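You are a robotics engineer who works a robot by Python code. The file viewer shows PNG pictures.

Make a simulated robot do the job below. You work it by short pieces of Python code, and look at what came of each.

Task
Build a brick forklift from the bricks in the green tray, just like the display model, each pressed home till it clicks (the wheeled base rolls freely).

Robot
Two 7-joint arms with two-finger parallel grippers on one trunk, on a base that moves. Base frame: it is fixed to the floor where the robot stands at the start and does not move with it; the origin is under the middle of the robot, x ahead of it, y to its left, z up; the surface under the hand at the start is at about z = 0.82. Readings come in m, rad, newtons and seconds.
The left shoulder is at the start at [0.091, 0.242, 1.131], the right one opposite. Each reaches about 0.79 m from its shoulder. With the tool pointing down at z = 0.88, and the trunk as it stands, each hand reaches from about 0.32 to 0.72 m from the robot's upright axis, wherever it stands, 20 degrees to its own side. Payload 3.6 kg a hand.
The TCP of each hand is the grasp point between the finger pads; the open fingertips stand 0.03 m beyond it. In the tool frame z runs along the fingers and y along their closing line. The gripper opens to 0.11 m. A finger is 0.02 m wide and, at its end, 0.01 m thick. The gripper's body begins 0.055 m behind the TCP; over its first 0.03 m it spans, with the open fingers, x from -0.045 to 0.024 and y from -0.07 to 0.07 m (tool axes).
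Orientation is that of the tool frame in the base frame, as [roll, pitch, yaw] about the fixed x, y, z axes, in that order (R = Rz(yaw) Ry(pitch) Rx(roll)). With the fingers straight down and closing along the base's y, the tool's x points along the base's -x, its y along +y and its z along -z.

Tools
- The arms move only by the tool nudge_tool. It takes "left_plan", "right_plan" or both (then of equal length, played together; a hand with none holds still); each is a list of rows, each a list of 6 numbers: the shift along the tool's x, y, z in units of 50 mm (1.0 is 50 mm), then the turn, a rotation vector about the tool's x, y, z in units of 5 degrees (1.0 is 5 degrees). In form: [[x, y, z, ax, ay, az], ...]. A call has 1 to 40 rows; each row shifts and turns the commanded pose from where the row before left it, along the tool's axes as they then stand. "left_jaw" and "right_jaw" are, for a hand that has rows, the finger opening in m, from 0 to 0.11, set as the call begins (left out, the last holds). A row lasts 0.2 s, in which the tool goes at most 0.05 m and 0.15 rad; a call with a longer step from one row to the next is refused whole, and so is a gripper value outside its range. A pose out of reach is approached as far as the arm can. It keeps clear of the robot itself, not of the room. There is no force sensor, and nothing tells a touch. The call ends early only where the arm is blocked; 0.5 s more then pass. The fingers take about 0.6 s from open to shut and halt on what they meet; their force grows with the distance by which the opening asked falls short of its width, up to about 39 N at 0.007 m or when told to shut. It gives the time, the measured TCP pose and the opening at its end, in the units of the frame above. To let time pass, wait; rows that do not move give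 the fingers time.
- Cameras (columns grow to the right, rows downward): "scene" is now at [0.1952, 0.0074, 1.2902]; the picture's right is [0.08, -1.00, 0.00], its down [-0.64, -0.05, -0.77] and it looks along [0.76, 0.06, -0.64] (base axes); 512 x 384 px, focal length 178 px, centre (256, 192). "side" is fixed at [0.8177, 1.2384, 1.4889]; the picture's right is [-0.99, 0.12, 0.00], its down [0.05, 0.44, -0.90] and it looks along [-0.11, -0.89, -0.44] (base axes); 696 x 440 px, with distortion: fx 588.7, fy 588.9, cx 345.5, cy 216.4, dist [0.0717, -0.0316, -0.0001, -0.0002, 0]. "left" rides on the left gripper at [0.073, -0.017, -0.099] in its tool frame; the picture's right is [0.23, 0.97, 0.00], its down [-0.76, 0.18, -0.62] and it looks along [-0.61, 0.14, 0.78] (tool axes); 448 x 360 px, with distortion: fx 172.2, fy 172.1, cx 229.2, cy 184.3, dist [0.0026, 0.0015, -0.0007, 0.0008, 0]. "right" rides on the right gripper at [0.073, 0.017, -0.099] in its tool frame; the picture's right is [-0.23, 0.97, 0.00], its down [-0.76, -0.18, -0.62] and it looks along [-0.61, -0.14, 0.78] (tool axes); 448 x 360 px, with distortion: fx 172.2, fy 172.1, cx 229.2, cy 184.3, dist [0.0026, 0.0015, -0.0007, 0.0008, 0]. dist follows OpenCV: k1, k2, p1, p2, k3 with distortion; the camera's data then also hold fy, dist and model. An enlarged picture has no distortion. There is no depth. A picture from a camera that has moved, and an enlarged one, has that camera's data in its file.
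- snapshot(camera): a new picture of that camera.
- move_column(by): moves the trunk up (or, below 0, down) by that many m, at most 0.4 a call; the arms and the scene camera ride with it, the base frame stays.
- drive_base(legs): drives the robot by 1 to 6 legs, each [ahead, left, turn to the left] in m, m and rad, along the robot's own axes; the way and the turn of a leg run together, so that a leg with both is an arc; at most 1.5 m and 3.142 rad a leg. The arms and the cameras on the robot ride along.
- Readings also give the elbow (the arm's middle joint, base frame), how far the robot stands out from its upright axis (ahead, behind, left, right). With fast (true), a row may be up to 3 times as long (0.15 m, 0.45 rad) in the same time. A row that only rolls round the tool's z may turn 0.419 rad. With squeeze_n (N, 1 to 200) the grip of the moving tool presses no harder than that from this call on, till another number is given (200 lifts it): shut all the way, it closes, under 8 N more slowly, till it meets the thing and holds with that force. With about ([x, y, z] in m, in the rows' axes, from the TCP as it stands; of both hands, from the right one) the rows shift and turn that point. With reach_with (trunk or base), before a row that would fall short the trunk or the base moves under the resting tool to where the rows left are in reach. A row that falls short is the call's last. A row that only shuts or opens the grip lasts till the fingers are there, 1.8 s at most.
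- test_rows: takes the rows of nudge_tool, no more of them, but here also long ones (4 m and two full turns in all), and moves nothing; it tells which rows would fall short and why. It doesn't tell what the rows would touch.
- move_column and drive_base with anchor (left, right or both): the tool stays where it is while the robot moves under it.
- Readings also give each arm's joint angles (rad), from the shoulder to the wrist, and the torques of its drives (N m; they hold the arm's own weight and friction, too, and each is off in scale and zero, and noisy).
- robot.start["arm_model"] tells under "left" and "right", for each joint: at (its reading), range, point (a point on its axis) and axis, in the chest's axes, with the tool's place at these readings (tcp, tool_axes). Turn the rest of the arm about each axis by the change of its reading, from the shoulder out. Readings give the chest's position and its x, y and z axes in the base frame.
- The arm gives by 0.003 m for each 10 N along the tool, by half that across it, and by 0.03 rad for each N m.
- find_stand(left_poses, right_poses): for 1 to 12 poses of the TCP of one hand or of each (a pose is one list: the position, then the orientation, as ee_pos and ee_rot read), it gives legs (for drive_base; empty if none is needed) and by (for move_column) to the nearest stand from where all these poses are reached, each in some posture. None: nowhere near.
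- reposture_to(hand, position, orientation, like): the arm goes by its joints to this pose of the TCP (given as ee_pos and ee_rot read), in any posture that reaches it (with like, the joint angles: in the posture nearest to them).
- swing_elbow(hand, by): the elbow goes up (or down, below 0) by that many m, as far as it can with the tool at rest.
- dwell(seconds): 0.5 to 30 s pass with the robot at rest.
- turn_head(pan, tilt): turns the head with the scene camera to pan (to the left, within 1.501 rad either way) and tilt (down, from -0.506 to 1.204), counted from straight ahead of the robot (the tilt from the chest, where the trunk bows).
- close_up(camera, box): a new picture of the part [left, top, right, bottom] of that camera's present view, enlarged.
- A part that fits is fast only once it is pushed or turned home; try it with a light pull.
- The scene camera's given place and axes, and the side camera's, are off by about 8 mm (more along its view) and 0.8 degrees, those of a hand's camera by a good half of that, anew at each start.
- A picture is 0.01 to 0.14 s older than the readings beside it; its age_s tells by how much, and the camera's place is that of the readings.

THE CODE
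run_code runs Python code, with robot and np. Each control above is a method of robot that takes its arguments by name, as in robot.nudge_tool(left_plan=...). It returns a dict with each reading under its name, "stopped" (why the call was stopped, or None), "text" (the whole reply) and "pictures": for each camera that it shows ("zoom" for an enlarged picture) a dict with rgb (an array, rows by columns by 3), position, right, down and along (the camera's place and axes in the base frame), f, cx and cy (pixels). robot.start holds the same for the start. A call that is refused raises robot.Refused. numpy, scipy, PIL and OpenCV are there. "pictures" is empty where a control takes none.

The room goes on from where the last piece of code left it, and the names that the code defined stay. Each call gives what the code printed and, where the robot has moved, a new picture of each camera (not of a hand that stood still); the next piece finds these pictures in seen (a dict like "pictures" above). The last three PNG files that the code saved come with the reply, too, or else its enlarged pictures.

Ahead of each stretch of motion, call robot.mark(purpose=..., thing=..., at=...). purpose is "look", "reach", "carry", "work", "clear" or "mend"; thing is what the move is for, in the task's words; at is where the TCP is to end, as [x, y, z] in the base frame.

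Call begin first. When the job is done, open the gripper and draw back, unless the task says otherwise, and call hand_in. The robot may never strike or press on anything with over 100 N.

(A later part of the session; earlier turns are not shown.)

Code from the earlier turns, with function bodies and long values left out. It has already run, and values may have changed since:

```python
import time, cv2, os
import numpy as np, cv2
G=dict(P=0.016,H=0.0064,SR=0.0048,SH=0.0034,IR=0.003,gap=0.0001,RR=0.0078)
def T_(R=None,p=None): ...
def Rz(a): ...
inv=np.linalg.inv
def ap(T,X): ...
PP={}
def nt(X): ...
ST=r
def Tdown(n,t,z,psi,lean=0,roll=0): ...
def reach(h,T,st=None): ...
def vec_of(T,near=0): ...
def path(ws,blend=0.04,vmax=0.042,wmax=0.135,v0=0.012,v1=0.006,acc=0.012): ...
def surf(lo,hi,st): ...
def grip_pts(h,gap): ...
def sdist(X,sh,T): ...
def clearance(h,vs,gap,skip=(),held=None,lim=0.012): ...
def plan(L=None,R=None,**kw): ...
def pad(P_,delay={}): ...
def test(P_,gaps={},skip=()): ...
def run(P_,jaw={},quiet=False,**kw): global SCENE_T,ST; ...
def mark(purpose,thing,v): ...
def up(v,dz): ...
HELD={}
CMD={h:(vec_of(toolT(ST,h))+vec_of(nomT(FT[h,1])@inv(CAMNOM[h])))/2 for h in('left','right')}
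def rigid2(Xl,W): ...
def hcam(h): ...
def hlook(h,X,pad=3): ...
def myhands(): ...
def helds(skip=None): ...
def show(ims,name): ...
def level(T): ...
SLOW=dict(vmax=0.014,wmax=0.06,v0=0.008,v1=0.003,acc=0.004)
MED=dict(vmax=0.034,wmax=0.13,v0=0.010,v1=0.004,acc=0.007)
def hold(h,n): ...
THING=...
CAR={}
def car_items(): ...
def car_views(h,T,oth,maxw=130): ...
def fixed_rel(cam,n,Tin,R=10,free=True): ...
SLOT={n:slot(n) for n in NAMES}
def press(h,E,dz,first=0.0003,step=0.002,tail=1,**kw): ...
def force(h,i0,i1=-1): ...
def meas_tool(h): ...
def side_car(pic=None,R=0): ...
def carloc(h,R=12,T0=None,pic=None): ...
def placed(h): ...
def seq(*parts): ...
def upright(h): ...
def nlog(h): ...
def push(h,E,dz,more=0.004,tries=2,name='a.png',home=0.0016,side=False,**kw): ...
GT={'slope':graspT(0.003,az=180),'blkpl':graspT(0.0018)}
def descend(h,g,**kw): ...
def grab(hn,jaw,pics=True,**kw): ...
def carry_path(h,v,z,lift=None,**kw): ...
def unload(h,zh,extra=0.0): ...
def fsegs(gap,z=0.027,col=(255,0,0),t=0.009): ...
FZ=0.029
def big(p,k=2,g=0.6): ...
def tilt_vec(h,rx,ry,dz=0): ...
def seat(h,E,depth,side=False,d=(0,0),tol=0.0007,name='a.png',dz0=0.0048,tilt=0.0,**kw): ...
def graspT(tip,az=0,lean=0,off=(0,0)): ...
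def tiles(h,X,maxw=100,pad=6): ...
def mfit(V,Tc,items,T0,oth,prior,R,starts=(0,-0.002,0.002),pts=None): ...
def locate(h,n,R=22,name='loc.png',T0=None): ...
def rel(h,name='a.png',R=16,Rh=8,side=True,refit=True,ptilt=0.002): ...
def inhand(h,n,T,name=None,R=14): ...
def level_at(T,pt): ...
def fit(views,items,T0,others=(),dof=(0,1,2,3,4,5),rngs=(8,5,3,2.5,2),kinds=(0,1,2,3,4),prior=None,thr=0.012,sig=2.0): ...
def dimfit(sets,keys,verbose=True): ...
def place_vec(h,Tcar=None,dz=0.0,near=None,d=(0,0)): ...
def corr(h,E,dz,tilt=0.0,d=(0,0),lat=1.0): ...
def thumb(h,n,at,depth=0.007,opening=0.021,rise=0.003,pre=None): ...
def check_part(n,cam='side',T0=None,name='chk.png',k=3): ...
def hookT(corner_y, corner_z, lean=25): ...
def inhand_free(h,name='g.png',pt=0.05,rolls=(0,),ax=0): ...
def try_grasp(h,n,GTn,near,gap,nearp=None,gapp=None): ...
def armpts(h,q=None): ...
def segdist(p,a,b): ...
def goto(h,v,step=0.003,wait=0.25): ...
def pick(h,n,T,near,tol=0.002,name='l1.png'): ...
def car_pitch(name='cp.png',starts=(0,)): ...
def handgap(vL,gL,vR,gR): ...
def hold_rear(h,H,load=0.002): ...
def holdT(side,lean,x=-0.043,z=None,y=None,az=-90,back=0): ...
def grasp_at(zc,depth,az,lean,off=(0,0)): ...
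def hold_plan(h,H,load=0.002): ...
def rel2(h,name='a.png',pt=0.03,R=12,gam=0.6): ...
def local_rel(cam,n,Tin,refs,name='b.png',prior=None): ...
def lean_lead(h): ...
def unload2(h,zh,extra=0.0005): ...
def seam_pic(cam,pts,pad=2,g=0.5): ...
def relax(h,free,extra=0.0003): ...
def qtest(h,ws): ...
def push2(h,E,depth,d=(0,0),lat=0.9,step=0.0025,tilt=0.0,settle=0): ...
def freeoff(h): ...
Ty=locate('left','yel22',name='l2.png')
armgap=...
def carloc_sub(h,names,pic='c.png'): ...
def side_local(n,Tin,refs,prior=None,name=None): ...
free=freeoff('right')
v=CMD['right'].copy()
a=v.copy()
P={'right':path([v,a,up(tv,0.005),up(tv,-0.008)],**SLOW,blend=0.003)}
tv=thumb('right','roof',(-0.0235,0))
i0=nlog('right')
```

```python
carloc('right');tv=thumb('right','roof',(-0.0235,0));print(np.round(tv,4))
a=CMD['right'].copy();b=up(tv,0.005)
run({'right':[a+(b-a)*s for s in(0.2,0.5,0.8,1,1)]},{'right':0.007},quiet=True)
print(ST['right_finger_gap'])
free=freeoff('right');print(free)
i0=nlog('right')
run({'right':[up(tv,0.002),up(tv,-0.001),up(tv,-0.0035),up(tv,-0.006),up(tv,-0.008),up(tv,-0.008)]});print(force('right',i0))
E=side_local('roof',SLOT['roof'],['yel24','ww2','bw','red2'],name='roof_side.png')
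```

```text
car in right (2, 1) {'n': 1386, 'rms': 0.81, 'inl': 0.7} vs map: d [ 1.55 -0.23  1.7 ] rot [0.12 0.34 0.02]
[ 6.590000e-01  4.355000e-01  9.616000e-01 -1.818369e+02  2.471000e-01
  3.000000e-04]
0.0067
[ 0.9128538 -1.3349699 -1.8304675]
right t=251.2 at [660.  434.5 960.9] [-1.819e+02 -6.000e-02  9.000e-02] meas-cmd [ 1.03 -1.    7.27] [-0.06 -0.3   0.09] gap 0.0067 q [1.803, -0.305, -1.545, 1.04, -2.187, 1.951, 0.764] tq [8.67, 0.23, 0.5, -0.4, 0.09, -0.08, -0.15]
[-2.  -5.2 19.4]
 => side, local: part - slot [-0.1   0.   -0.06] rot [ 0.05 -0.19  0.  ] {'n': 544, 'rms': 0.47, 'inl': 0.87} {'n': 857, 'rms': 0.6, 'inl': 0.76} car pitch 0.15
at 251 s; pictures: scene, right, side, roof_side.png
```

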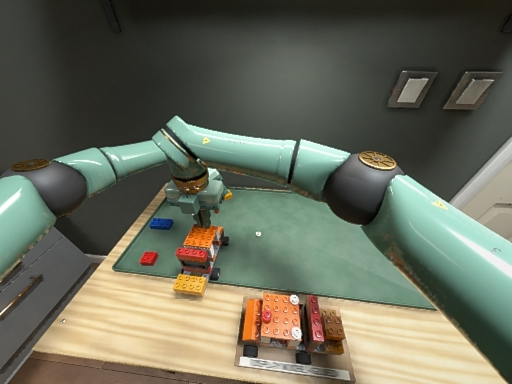

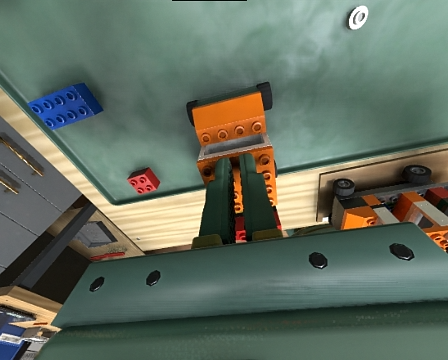

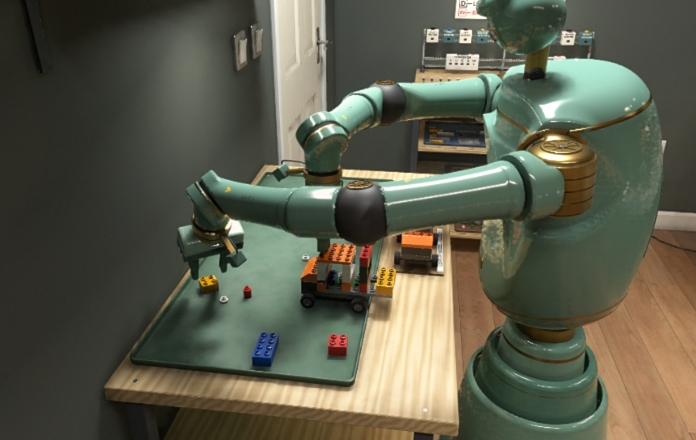

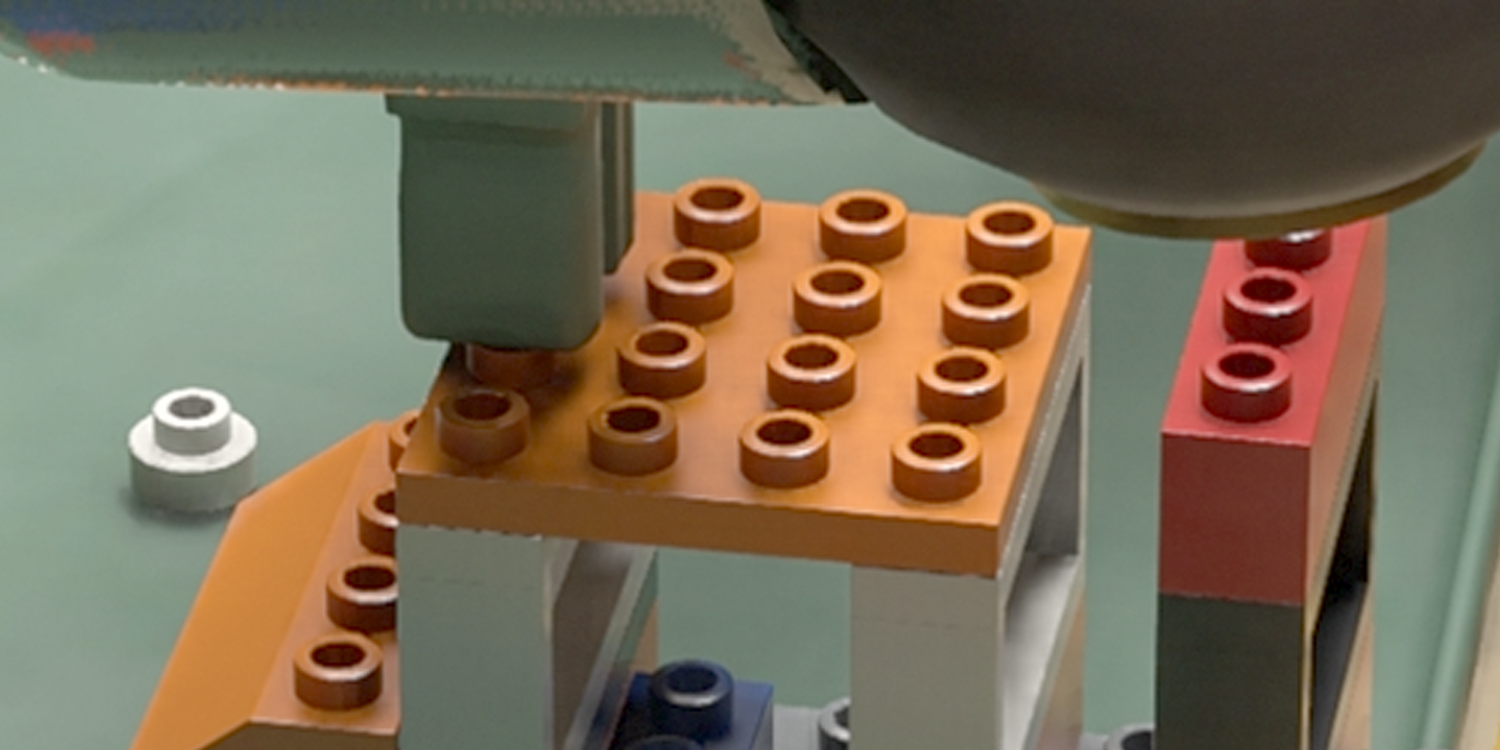

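```python
print(GT['yel22'], np.round(Ty,4))
Tp=PP['base']@SLOT['yel22']@GT['yel22']
print(np.round(vec_of(Tp,-92),4))
for k in range(4):
    Tk=PP['base']@SLOT['yel22']@T_(Rz(k*np.pi/2),[0,0,0])@GT['yel22'];vk=vec_of(Tk,-90)
    print(k,np.round(vk,3),reach('left',Tk),handgap(vk,0.032,CMD['right'],0.007),handgap(up(vk,0.03),0.032,CMD['right'],0.007),armgap(vk,0.032,'left','right'),armgap(up(vk,0.03),0.032,'left','right'),clearance('left',[vk],0.032))
```

```text
[[-2.01240755e-16 -1.00000000e+00  9.38401050e-17 -2.25696811e-18]
 [-9.06307787e-01  2.22044605e-16  4.22618262e-01 -1.01644807e-02]
 [-4.22618262e-01  0.00000000e+00 -9.06307787e-01  3.42977993e-02]
 [ 0.00000000e+00  0.00000000e+00  0.00000000e+00  1.00000000e+00]] [[-9.305e-01  3.662e-01 -0.000e+00  9.748e-01]
 [-3.662e-01 -9.305e-01  1.000e-04  2.073e-01]
 [ 0.000e+00  1.000e-04  1.000e+00  8.235e-01]
 [ 0.000e+00  0.000e+00  0.000e+00  1.000e+00]]
[  0.5417   0.449    0.9161 -91.8187  25.      -0.    ]
0 [  0.542   0.449   0.916 -91.819  25.     -0.   ] err 0.000 q=[ 1.8   1.15 -1.77  2.4   1.96 -1.22 -0.08] elbow z 1.13 (15, 'body', 'body') (13, 'body', 'body') 0.11 0.105 {'base': (2.3, 'finger', 0.0)}
1 [ 0.531  0.439  0.916 -1.819 25.    -0.   ] err 0.050 q=[ 2.09  0.68 -2.1   2.51  1.51 -1.59  2.41] elbow z 1.20 (72, 'body', 'body') (68, 'body', 'body') 0.164 0.15 {'base': (-0.2, 'finger', 0.0)}
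2 [ 0.541  0.429  0.916 88.181 25.    -0.   ] err 0.028 q=[ 2.77 -0.29 -2.57  2.25  2.59 -0.77  3.  ] elbow z 1.36 (15, 'body', 'body') (13, 'body', 'body') 0.056 0.036 {'base': (2.3, 'finger', 0.0)}
3 [   0.552    0.438    0.916 -181.819   25.      -0.   ] err 0.000 q=[ 1.69  0.73 -1.62  2.03  2.56 -2.02 -1.21] elbow z 1.11 (1, 'camera', 'finger') (1, 'camera', 'finger') 0.04 0.024 {'base': (-0.2, 'finger', 0.0)}
at 251 s; pictures: none, as the robot has not moved
```

```python
Ty=locate('left','yel22',name='loc.png',T0=Ty,R=12)
g=vec_of(level(Ty)@GT['yel22'],-54);print(np.round(g,4),np.round(CMD['left'],4),reach('left',Tdown(*g)),clearance('left',[g],0.046,skip=('yel22',),lim=0.03))
print('armgap at grasp?',armgap(CMD['right'],0.007,'right','left'))
print(test({'left':descend('left',g)},{'left':0.046},skip=('yel22',)))
```

```text
left yel22 shift (6, -1) {'n': 222, 'rms': 0.64, 'inl': 0.77} d(n,t,z) [ 1.05  0.25 -0.83] rot [0.   0.   0.14] | finger tip in its frame [ 0.63 -8.61 43.56]
[  0.8893   0.4486   0.8569 -54.1784  25.      -0.    ] [  0.8825   0.4569   0.8925 -54.2184  25.       0.    ] err 0.000 q=[ 1.63  0.36 -1.66  0.8   2.15 -1.18 -0.29] elbow z 1.08 {'wall': (22.7, 'body', 0.0), 'tray': (2.5, 'finger', 0.0), 'rim': (20.6, 'finger', 0.0)}
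armgap at grasp? 0.082
rows 5 every row is in reach
 clear left {'tray': (2.5, 'finger', 4.0)}
True
at 251 s; pictures: scene, side, loc.png
```

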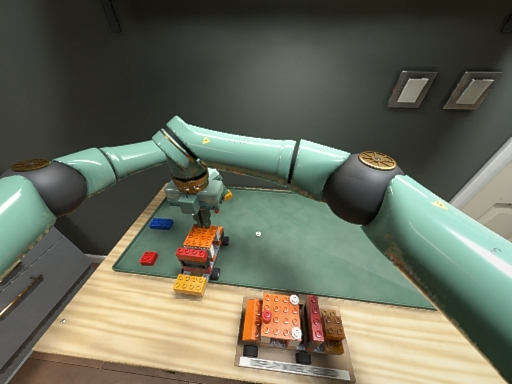

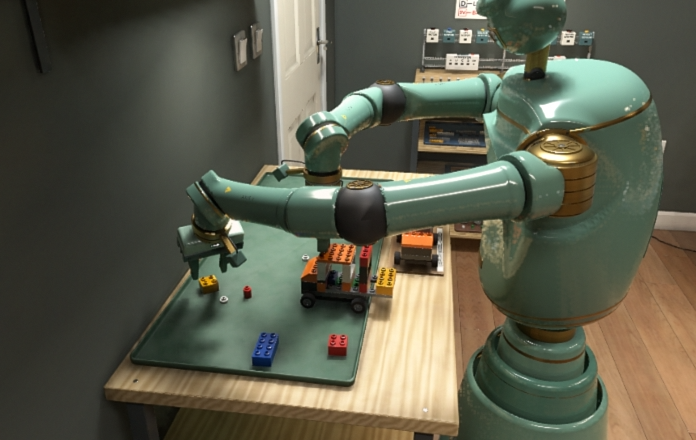

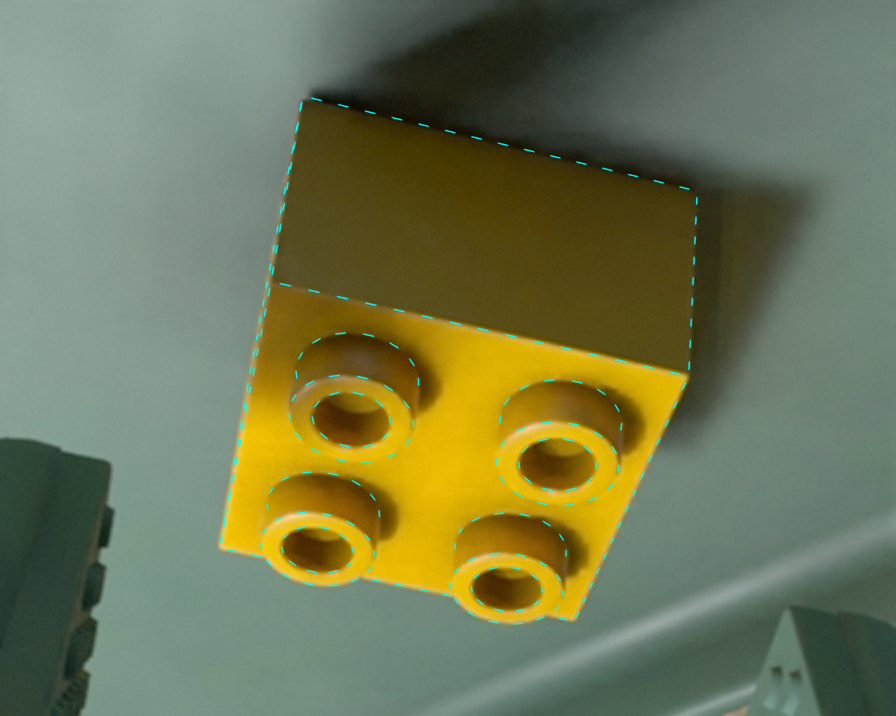

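```python
HR=holdT(1,45,x=-0.044,back=12)
hv=vec_of(CAR['right']@HR,-92);print(np.round(hv,4),reach('right',Tdown(*hv)))
print('hold clearance',clearance('right',[hv],0.0,lim=0.02),clearance('right',[up(hv,0.004)],0.0,lim=0.02),clearance('right',[up(hv,0.008)],0.0,lim=0.02))
hov=hv+np.array([0.006,-0.008,0.016,0,0,0])
v=CMD['right'].copy();a=up(tv,0.012)
def tipv(tip,ang):
    v=np.r_[0,0,0,ang];T=Tdown(*v);p=ap(CAR['right'],np.array([tip]))[0]-T[:3,:3]@np.array([0,0,FZ]);T[:3,3]=p;return vec_of(T,ang[0])
m1=tipv([-0.040,0.010,0.090],a[3:]+0.3*(hov[3:]-a[3:]))
m2=tipv([-0.058,0.028,0.080],a[3:]+0.8*(hov[3:]-a[3:]))
PR=path([v,a,m1,m2,hov],**MED,blend=0.01)
print(len(PR))
for w in PR:
    tip=(inv(CAR['right'])@Tdown(*w)@[0,0,FZ,1])[:3]
    print(np.round(w[3:],0),np.round(tip*1000),clearance('right',[w],0.004,lim=0.03),armgap(w,0.004,'right','left'))
print(MED,SLOW)
```

```text
[  0.6841   0.3971   0.9265 -91.4596 -44.8817  11.5137] err 0.000 q=[ 1.44  0.18 -1.32  1.4  -1.75  1.25 -0.9 ] elbow z 1.03
hold clearance {'base': (0.5, 'finger', 0.0)} {'base': (1.4, 'finger', 0.0)} {'base': (1.4, 'finger', 0.0)}
18
[-182.    0.    0.] [-24.   0.  79.] {'base': (6.4, 'finger', 0.0)} 0.08
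[-178.   -2.    1.] [-26.   2.  85.] {'base': (12.0, 'finger', 0.0)} 0.084
[-173.   -4.    1.] [-29.   4.  87.] {'base': (13.7, 'finger', 0.0)} 0.089
[-167.   -7.    2.] [-33.   6.  88.] {'base': (14.0, 'finger', 0.0)} 0.097
[-161.  -10.    3.] [-37.   8.  89.] {'base': (14.0, 'finger', 0.0)} 0.107
[-154.  -13.    4.] [-40.  11.  89.] {'base': (14.2, 'finger', 0.0)} 0.113
[-148.  -17.    4.] [-44.  13.  88.] {'base': (13.4, 'finger', 0.0)} 0.116
[-142.  -20.    5.] [-47.  15.  87.] {'base': (12.4, 'finger', 0.0)} 0.121
[-135.  -23.    6.] [-50.  18.  85.] {'base': (12.7, 'finger', 0.0)} 0.126
[-129.  -26.    7.] [-53.  20.  84.] {'base': (11.7, 'finger', 0.0)} 0.132
[-123.  -29.    8.] [-55.  22.  83.] {'base': (12.0, 'finger', 0.0)} 0.138
[-117.  -32.    8.] [-56.  25.  81.] {'base': (12.7, 'finger', 0.0)} 0.146
[-110.  -35.    9.] [-57.  26.  79.] {'base': (11.6, 'finger', 0.0)} 0.152
[-104.  -39.   10.] [-56.  27.  75.] {'base': (9.8, 'finger', 0.0)} 0.156
[-99. -41.  11.] [-54.  26.  71.] {'base': (8.3, 'finger', 0.0)} 0.157
[-95. -43.  11.] [-52.  26.  67.] {'base': (7.2, 'finger', 0.0)} 0.156
[-93. -44.  11.] [-51.  25.  65.] {'base': (6.3, 'finger', 0.0)} 0.156
[-91. -45.  12.] [-50.  25.  64.] {'base': (5.7, 'finger', 0.0)} 0.156
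{'vmax': 0.034, 'wmax': 0.13, 'v0': 0.01, 'v1': 0.004, 'acc': 0.007} {'vmax': 0.014, 'wmax': 0.06, 'v0': 0.008, 'v1': 0.003, 'acc': 0.004}
at 251 s; pictures: none, as the robot has not moved
```

```python
for x,bk in [(-0.045,15),(-0.046,15),(-0.045,18),(-0.046,18)]:
    H=holdT(1,45,x=x,back=bk);hv=vec_of(CAR['right']@H,-92)
    X=ap(H,grip_pts('right',0.0)[0]);m=(X[:,2]<0.075)&(X[:,1]<0.034)
    print(x,bk,np.round(hv,4),reach('right',Tdown(*hv)),clearance('right',[up(hv,0.006)],0.0,lim=0.02),'max x below the roof top',np.round(X[m,0].max()*1000,1),'lowest',np.round(X[X[:,2].argmin()]*1000,1))
print(np.round(inv(PP['base'])@CAR['right'],4))
```

```text
-0.045 15 [  0.6865   0.3973   0.9262 -91.4596 -44.8817  14.5137] err 0.000 q=[ 1.43  0.15 -1.31  1.33 -1.72  1.31 -0.99] elbow z 1.03 {'base': (2.5, 'finger', 0.0)} max x below the roof top -36.1 lowest [-53.5  22.6  39.7]
-0.046 15 [  0.6875   0.3972   0.9262 -91.4596 -44.8817  14.5137] err 0.000 q=[ 1.43  0.15 -1.31  1.32 -1.71  1.31 -1.  ] elbow z 1.03 {'base': (3.5, 'finger', 0.0)} max x below the roof top -37.1 lowest [-54.5  22.6  39.7]
-0.045 18 [  0.6879   0.3975   0.9259 -91.4596 -44.8817  17.5137] err 0.000 q=[ 1.43  0.12 -1.3   1.26 -1.68  1.37 -1.08] elbow z 1.03 {'base': (2.6, 'finger', 0.0)} max x below the roof top -36.2 lowest [-53.3  22.3  39.4]
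-0.046 18 [  0.6889   0.3975   0.9259 -91.4596 -44.8817  17.5137] err 0.000 q=[ 1.44  0.12 -1.3   1.25 -1.68  1.38 -1.08] elbow z 1.04 {'base': (3.6, 'finger', 0.0)} max x below the roof top -37.2 lowest [-54.3  22.3  39.4]
[[ 1.0e+00 -3.0e-04  6.0e-03  1.5e-03]
 [ 3.0e-04  1.0e+00 -2.0e-03 -2.0e-04]
 [-6.0e-03  2.0e-03  1.0e+00  1.7e-03]
 [ 0.0e+00  0.0e+00  0.0e+00  1.0e+00]]
at 251 s; pictures: none, as the robot has not moved
```

```python
HR=holdT(1,45,x=-0.0455,back=14)
hv=vec_of(CAR['right']@HR,-92);hov=hv+np.array([0.006,-0.008,0.016,0,0,0])
v=CMD['right'].copy();a=up(tv,0.010)
m1=tipv([-0.040,0.010,0.090],a[3:]+0.3*(hov[3:]-a[3:]))
m2=tipv([-0.058,0.028,0.080],a[3:]+0.8*(hov[3:]-a[3:]))
PR=path([v,a,m1,m2,hov],**MED,blend=0.01)
PL=descend('left',g);PL=[CMD['left'].copy()]*(len(PR)-len(PL)-4)+PL+[PL[-1]]*4
P={'left':PL,'right':PR}
ok=test(P,{'left':0.046,'right':0.007},skip=('yel22',))
if ok:
    mark('reach',THING['yel22'],g)
    run(P);time.sleep(0.3)
    Ty=locate('left','yel22',name='l1.png',T0=Ty,R=12);e=(inv(level(Ty)@GT['yel22'])@Tdown(*CMD['left']))[:3,3];print('tool vs wanted',np.round(e*1000,2))
    carloc('right')
```

```text
rows 18 every row is in reach
 clear left {'tray': (2.5, 'finger', 17.0)}
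 clear right {'base': (5.9, 'finger', 17.0)}
left t=255.1 at [889.3 450.3 857.7] [-54.25  25.04  -0.15] meas-cmd [0.05 1.69 0.77] [-0.07  0.04 -0.15] gap 0.0454 q [1.627, 0.38, -1.651, 0.836, 2.128, -1.182, -0.272] tq [19.08, -0.26, 5.27, -0.31, 0.09, 0.23, 0.08]
right t=255.1 at [694.1 386.8 941.9] [-91.72 -44.98  13.56] meas-cmd [ 1.6  -2.37 -0.41] [-0.26 -0.1   0.04] gap 0.0067 q [1.482, 0.188, -1.33, 1.36, -1.67, 1.285, -0.97] tq [16.08, -0.86, 6.23, 2.16, 0.54, -0.17, -0.12]
left yel22 shift (-12, 1) {'n': 214, 'rms': 0.78, 'inl': 0.7} d(n,t,z) [-1.65 -0.98  0.67] rot [ 0.   -0.01  0.03] | finger tip in its frame [-1.91  2.26  7.34]
tool vs wanted [0.13 1.91 0.68]
 car in right (-7, 5) {'n': 2260, 'rms': 0.57, 'inl': 0.84} vs map: d [ 4.92 -0.34  1.43] rot [ 0.23 -0.02  0.27]
at 255 s; pictures: scene, right, left, side, l1.png
```

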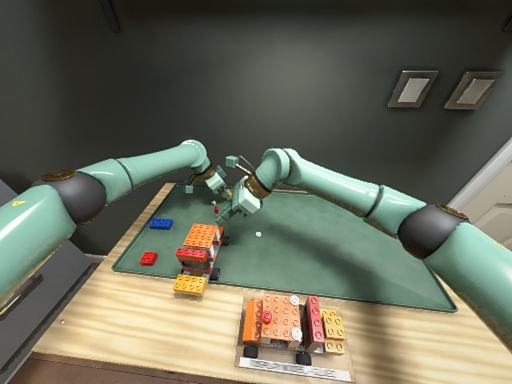

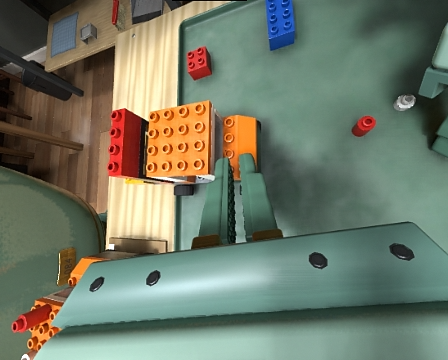

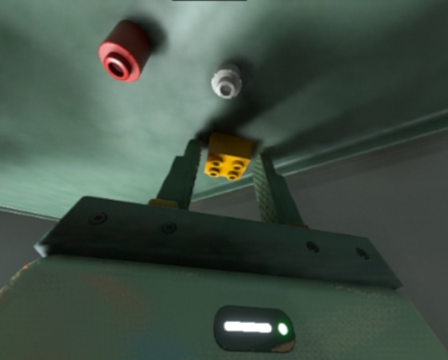

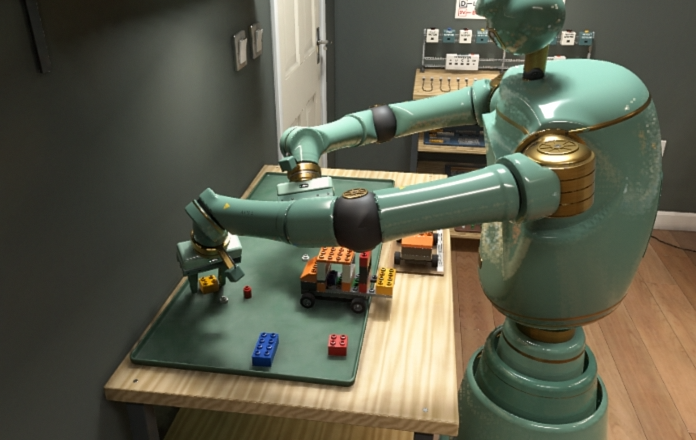

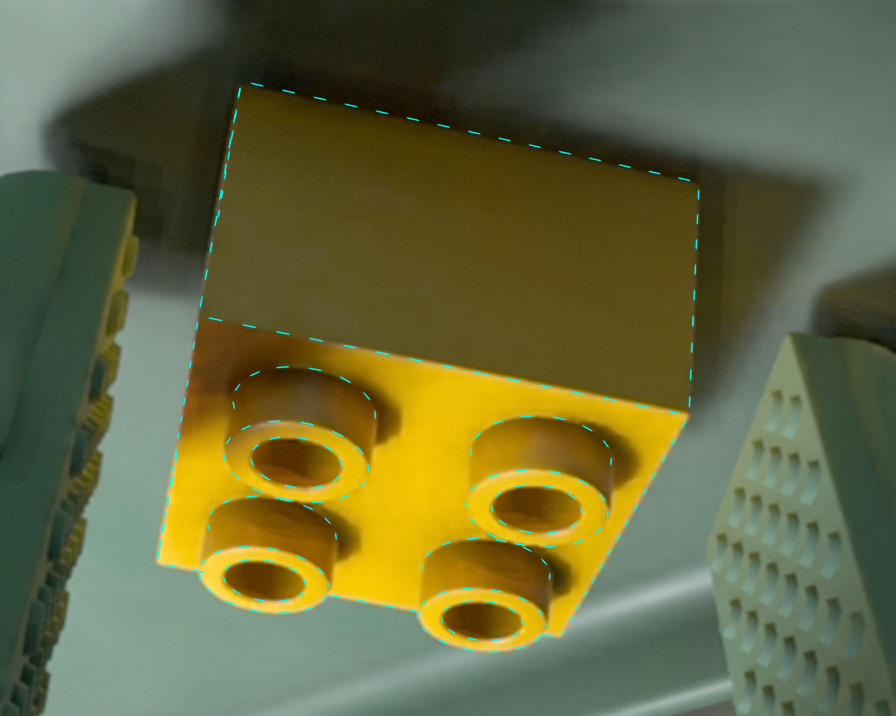

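```python
run({'left':[CMD['left'].copy()]*3,'right':[CMD['right'].copy()]*3},{'left':0.0,'right':0.0});time.sleep(0.2)
print(ST['left_finger_gap'],ST['right_finger_gap'])
```

```text
left t=256.6 at [888.8 450.3 857.5] [-5.413e+01  2.504e+01  3.000e-02] meas-cmd [-0.46  1.67  0.57] [0.05 0.04 0.03] gap 0.0305 q [1.627, 0.382, -1.651, 0.838, 2.128, -1.182, -0.272] tq [19.31, 0.06, 5.33, -0.32, 0.14, 0.21, 0.04]
right t=256.6 at [694.  387.3 941. ] [-91.83 -44.98  13.61] meas-cmd [ 1.48 -1.89 -1.31] [-0.37 -0.1   0.1 ] gap 0.0 q [1.482, 0.188, -1.33, 1.363, -1.672, 1.285, -0.967] tq [16.22, -0.58, 5.97, 1.99, 0.5, -0.22, -0.14]
0.0305 0.0
at 257 s; pictures: scene, right, left, side
```

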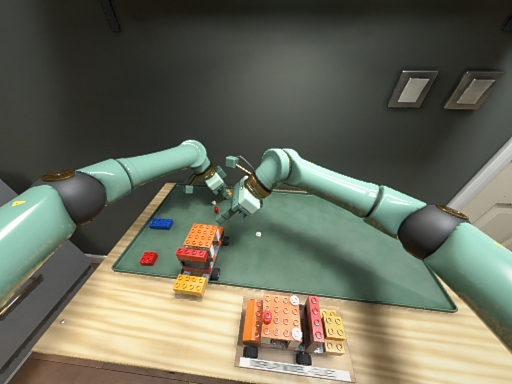

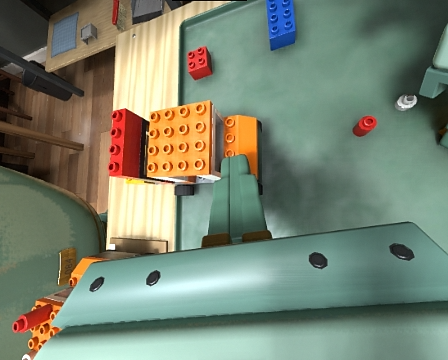

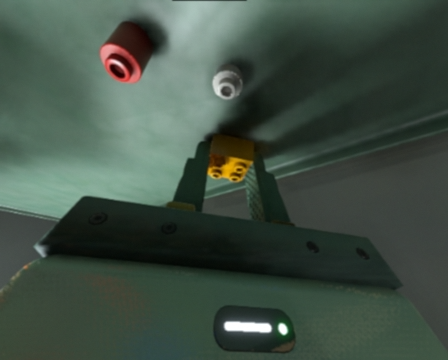

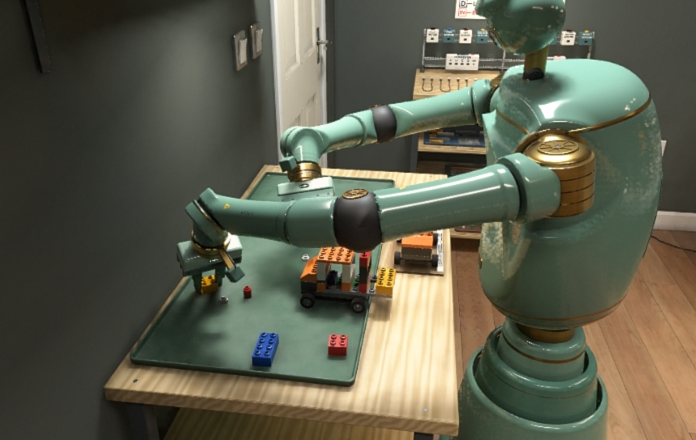

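```python
inhand('left','yel22',level(Ty),'g_left.png');PP.pop('yel22',None)
print(list(PP.keys()))
Tw2=locate('left','wr2',name='w2.png');Trr=locate('left','redr',name='rr.png')
carloc('right')
pv=place_vec('left',dz=0.012,near=-92,d=(0.005,0));print(np.round(pv,4),reach('left',Tdown(*pv)))
```

```text
in hand left yel22 (13, 9) {'n': 176, 'rms': 0.81, 'inl': 0.64} p(mm)=[ 4.61  0.19 33.98] rpy=[ 1.5499e+02 -8.0000e-02 -9.0260e+01] tip above its foot 6.5
['wr1', 'redr', 'wr2', 'blue24', 'red22', 'base', 'model']
left wr2 shift (-12, -1) {'n': 67, 'rms': 0.91, 'inl': 0.61} d(n,t,z) [-0.75 -0.62  0.17] rot [ 0.  0. -0.] | finger tip in its frame [ 34.83 -51.84   6.31]
left redr shift (-7, 0) {'n': 67, 'rms': 1.18, 'inl': 0.53} d(n,t,z) [-0.37 -0.36  0.06] rot [-0.  0.  0.] | finger tip in its frame [ 81.33 -36.04   6.41]
 car in right (-6, -1) {'n': 2265, 'rms': 0.59, 'inl': 0.83} vs map: d [ 4.06 -0.23  1.4 ] rot [0.22 0.06 0.26]
[ 5.36500e-01  4.49200e-01  9.26600e-01 -9.21080e+01  2.50072e+01
 -3.83000e-02] err 0.000 q=[ 1.82  1.17 -1.76  2.43  1.99 -1.24 -0.07] elbow z 1.13
at 257 s; pictures: g_left.png, w2.png, rr.png
```

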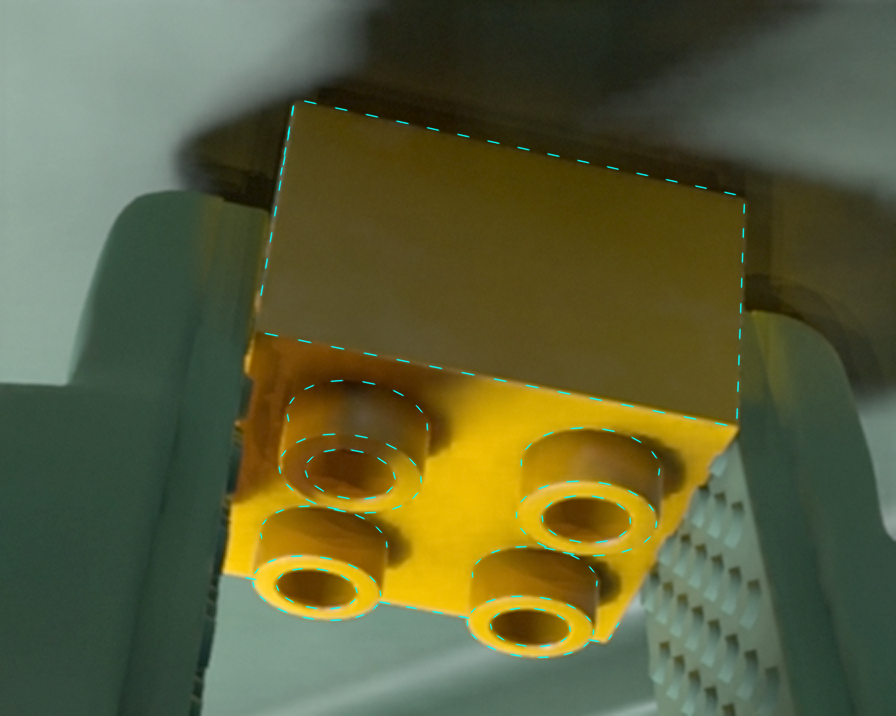

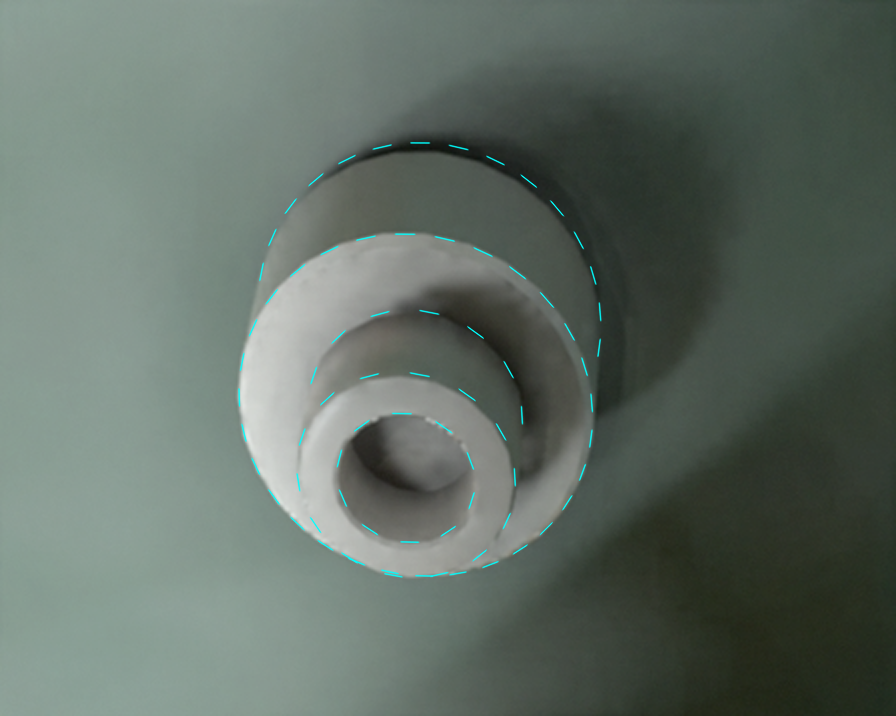

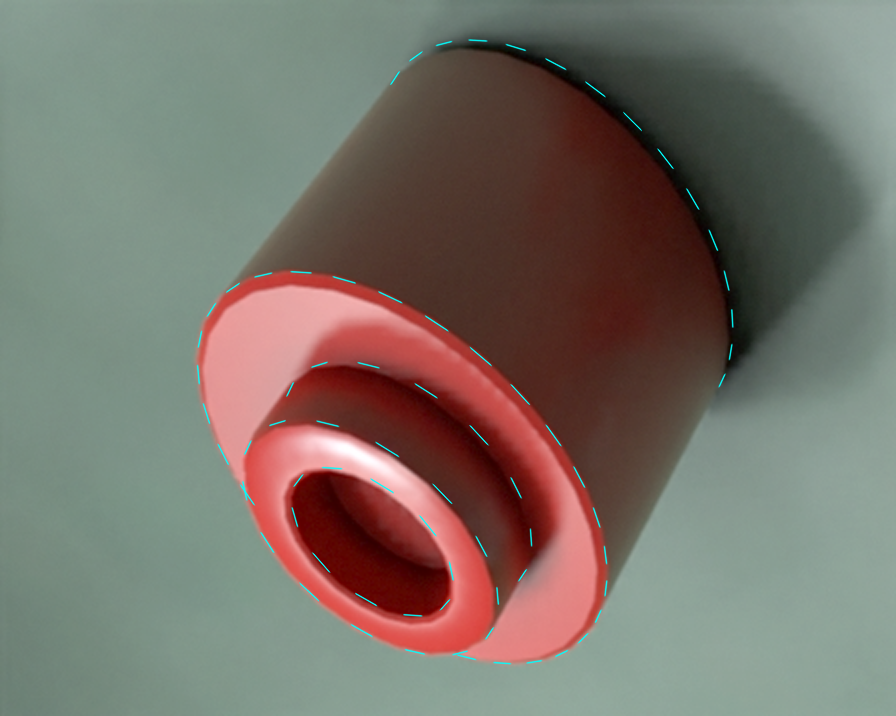

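```python
v=CMD['left'].copy();pv=place_vec('left',dz=0.012,near=-92,d=(0.007,0))
w1=up(v,0.045);w2=np.array([0.78,0.54,0.945,-68,25,0]);w3=np.array([0.60,0.575,0.95,-88,25,0]);w4=pv+np.array([-0.004,0.05,0.012,0,0,0])
PL=path([v,w1,w2,w3,w4,pv],**MED,blend=0.03)
hv,PR=hold_plan('right',HR,0.003)
print(len(PL),len(PR),np.round(hv,4))
PR=[CMD['right'].copy()]*(len(PL)-len(PR)-3)+PR+[PR[-1]]*3
print([handgap(a,0.031,b,0.0)[0] for a,b in zip(PL,PR)])
print([armgap(a,0.031,'left','right') for a in PL[::2]])
print(clearance('left',PL[3:],0.031,held=HELD['left'],lim=0.03) if False else '')
P={'left':PL,'right':PR}
print(test(P,{'left':0.031,'right':0.0}))
```

```text
19 5 [  0.6843   0.3975   0.9258 -91.4596 -44.8817  13.5137]
[85, 84, 81, 83, 97, 117, 114, 107, 109, 120, 132, 136, 131, 123, 123, 121, 110, 98, 91]
[np.float64(0.225), np.float64(0.215), np.float64(0.236), np.float64(0.271), np.float64(0.289), np.float64(0.313), np.float64(0.324), np.float64(0.297), np.float64(0.268), np.float64(0.252)]

rows 19 every row is in reach
 clear left {'base': (7.9, 'held', 18.0)}
 clear right {'base': (-2.0, 'finger', 14.0)}
True
at 257 s; pictures: scene, side
```

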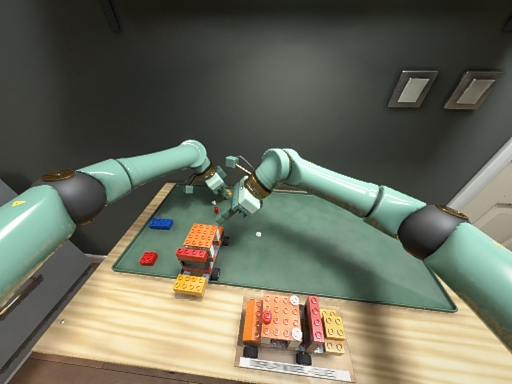

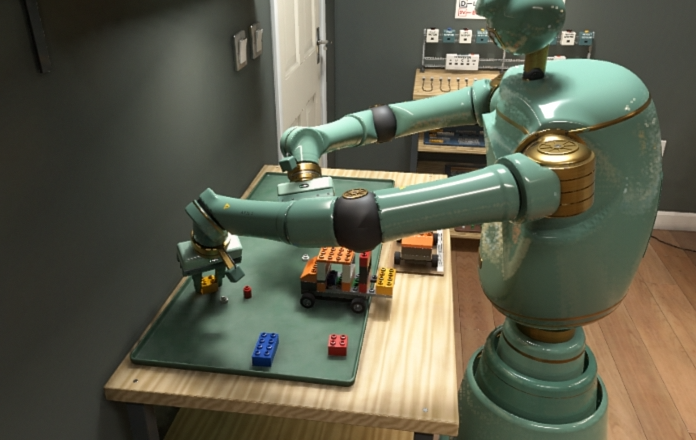

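```python
mark('carry',THING['yel22'],pv);iR=nlog('right')
run(P);time.sleep(0.3);print('hold force',force('right',iR))
carloc('right')
E=rel('left',side=False,name='a.png')
```

```text
left t=261.4 at [534.5 448.4 927.2] [-92.    25.04  -0.32] meas-cmd [-0.   -0.8   0.61] [ 0.1   0.03 -0.28] gap 0.0305 q [1.74, 1.176, -1.679, 2.443, 1.977, -1.276, -0.045] tq [8.52, 0.3, 5.39, 0.27, 0.07, 0.27, 0.06]
right t=261.4 at [685.8 395.8 925.2] [-91.72 -45.49  13.44] meas-cmd [ 1.43 -1.7   2.39] [-0.26 -0.61 -0.07] gap 0.0 q [1.445, 0.175, -1.344, 1.367, -1.688, 1.244, -0.953] tq [13.07, -0.13, 3.14, 1.05, -0.3, 0.06, -0.14]
hold force [-0.3 -1.3  7.6]
 car in right (-7, 2) {'n': 2088, 'rms': 0.68, 'inl': 0.79} vs map: d [ 3.11  0.02 -2.7 ] rot [0.54 0.02 0.21]
 car in left (-5, 0) {'n': 2595, 'rms': 0.74, 'inl': 0.67} vs map: d [ 0.89  0.32 -0.63] rot [-0.03 -0.16 -0.03]
 held yel22 (0, 0) {'n': 180, 'rms': 0.58, 'inl': 0.8} moved in the grip [-0.04 -0.08 -0.  ] [-0.   -0.01 -0.16] tip above its foot 6.5
 => hand cam: part - slot (mm) [ 6.17 -0.36 12.34] rot (deg) [ 0.02  0.15 -0.13]
at 261 s; pictures: scene, right, left, side, a.png
```

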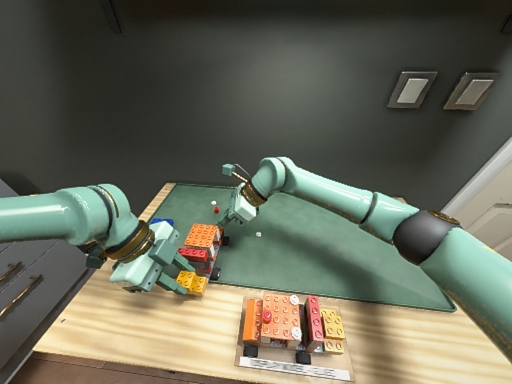

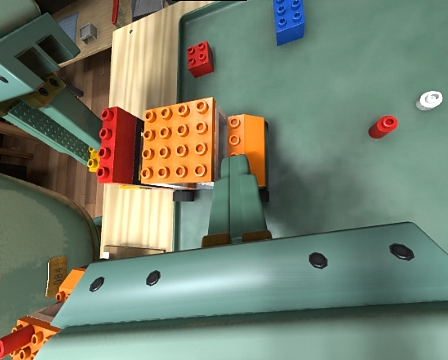

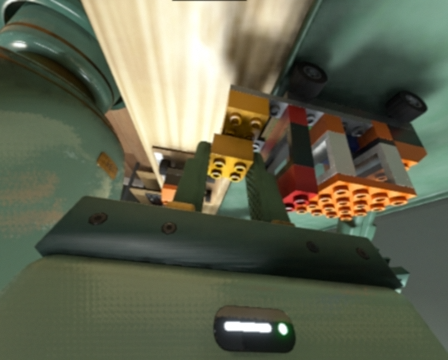

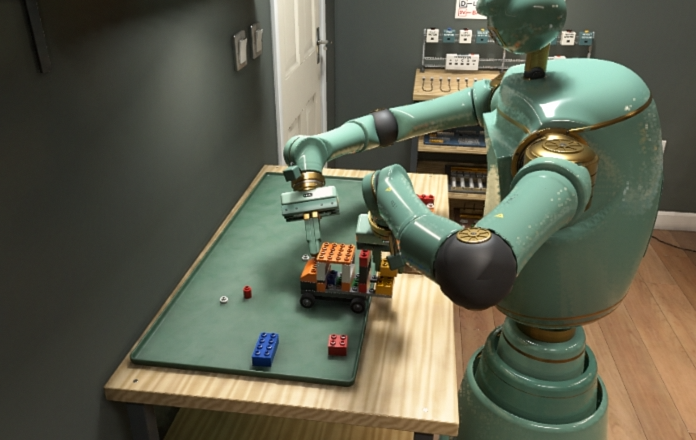

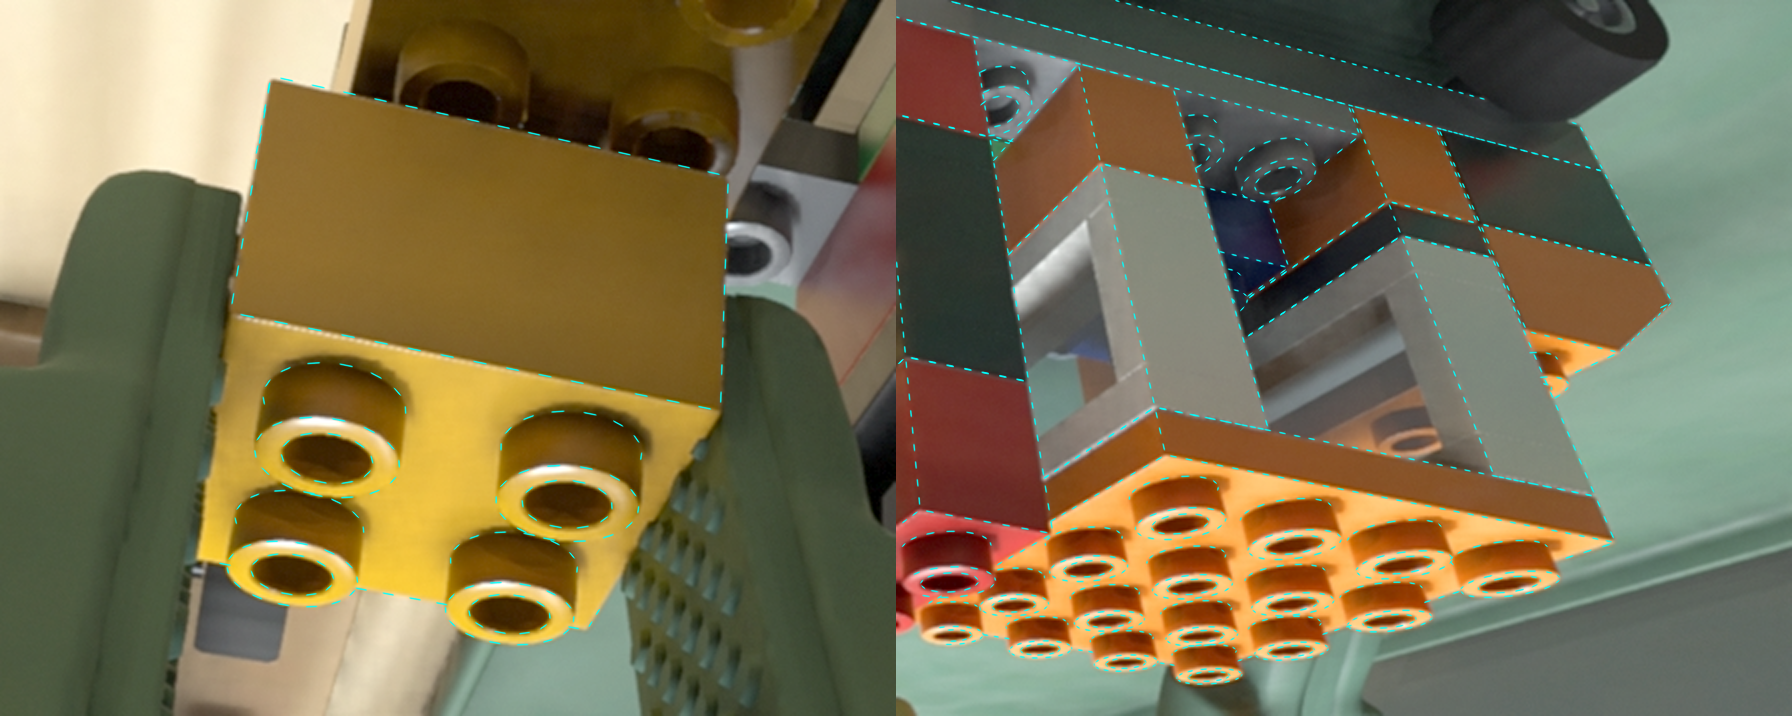

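```python
v=corr('left',E,0.0050,lat=0.92);mark('carry',THING['yel22'],v)
goto('left',v,step=0.004)
E=rel('left',side=False,name='a.png',Rh=0)
```

```text
 car in left (-5, -4) {'n': 2447, 'rms': 0.76, 'inl': 0.67} vs map: d [ 1.59  0.92 -0.15] rot [-0.02 -0.16  0.12]
 held yel22 0 {'n': 179, 'rms': 0.61, 'inl': 0.8} moved in the grip [-0.04  0.11 -0.08] [-0.    0.01 -0.16] tip above its foot 6.5
 => hand cam: part - slot (mm) [-0.26 -0.76  4.46] rot (deg) [ 0.01  0.16 -0.32]
at 263 s; pictures: scene, left, side, a.png
```

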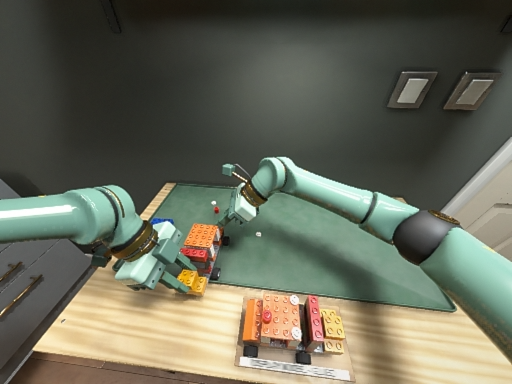

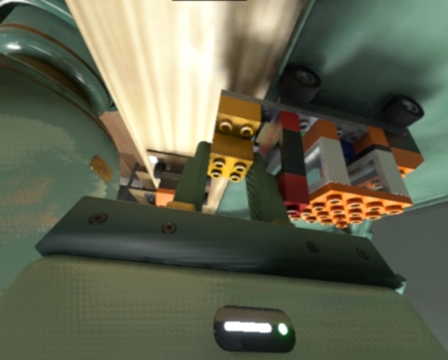

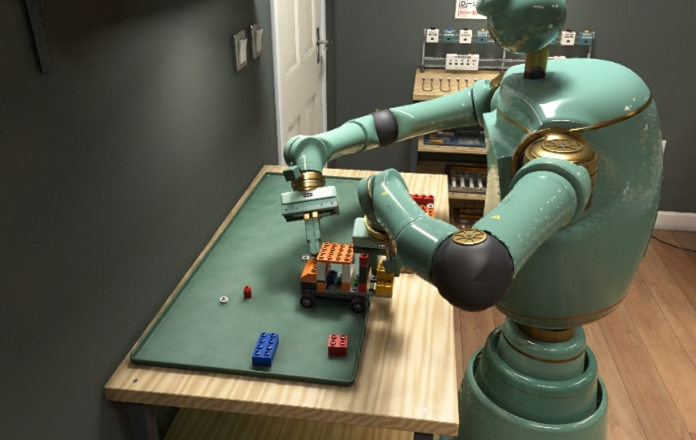

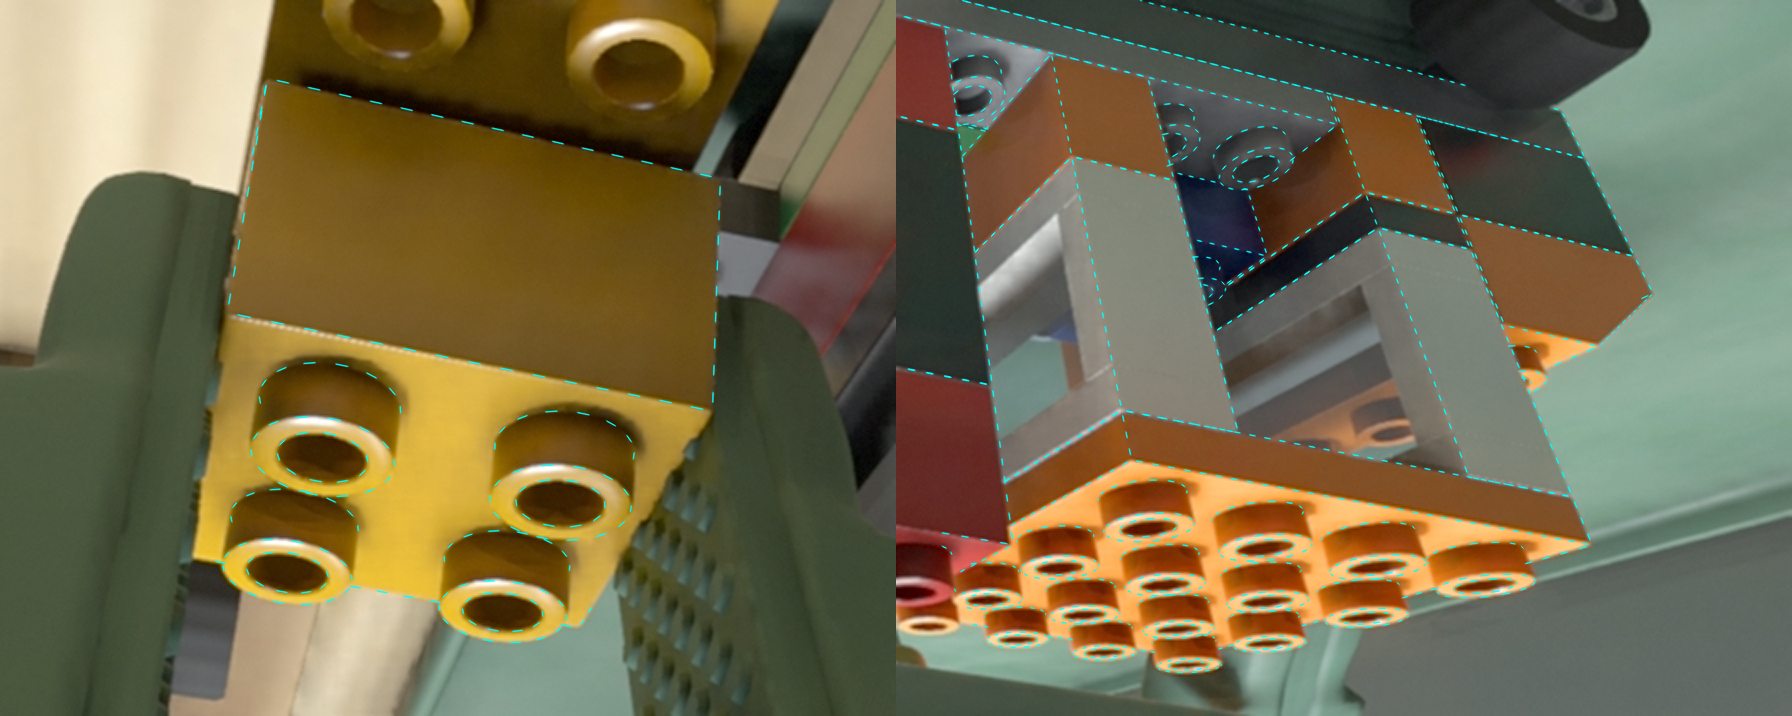

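```python
E2=local_rel('left','yel22',SLOT['yel22']@E,['yel24','red1'])
print(G)
```

```text
=> left cam, local: part - slot (mm) [-0.29 -0.76  4.42] rot [ 0.04  0.08 -0.31] {'n': 181, 'rms': 0.78, 'inl': 0.81} | refs [ 0.02 -0.02  0.14] {'n': 210, 'rms': 0.76, 'inl': 0.66}
{'P': 0.016, 'H': 0.0064, 'SR': 0.00466, 'SH': 0.00415, 'IR': 0.00293, 'gap': 0.00026, 'RR': 0.0077, 'lip': 0.0067, 'BT': 0.0103, 'WX': 0.0495, 'WY': 0.0335, 'WW': 0.013, 'WZ': -0.0188, 'WR': 0.014}
at 263 s; pictures: b.png
```

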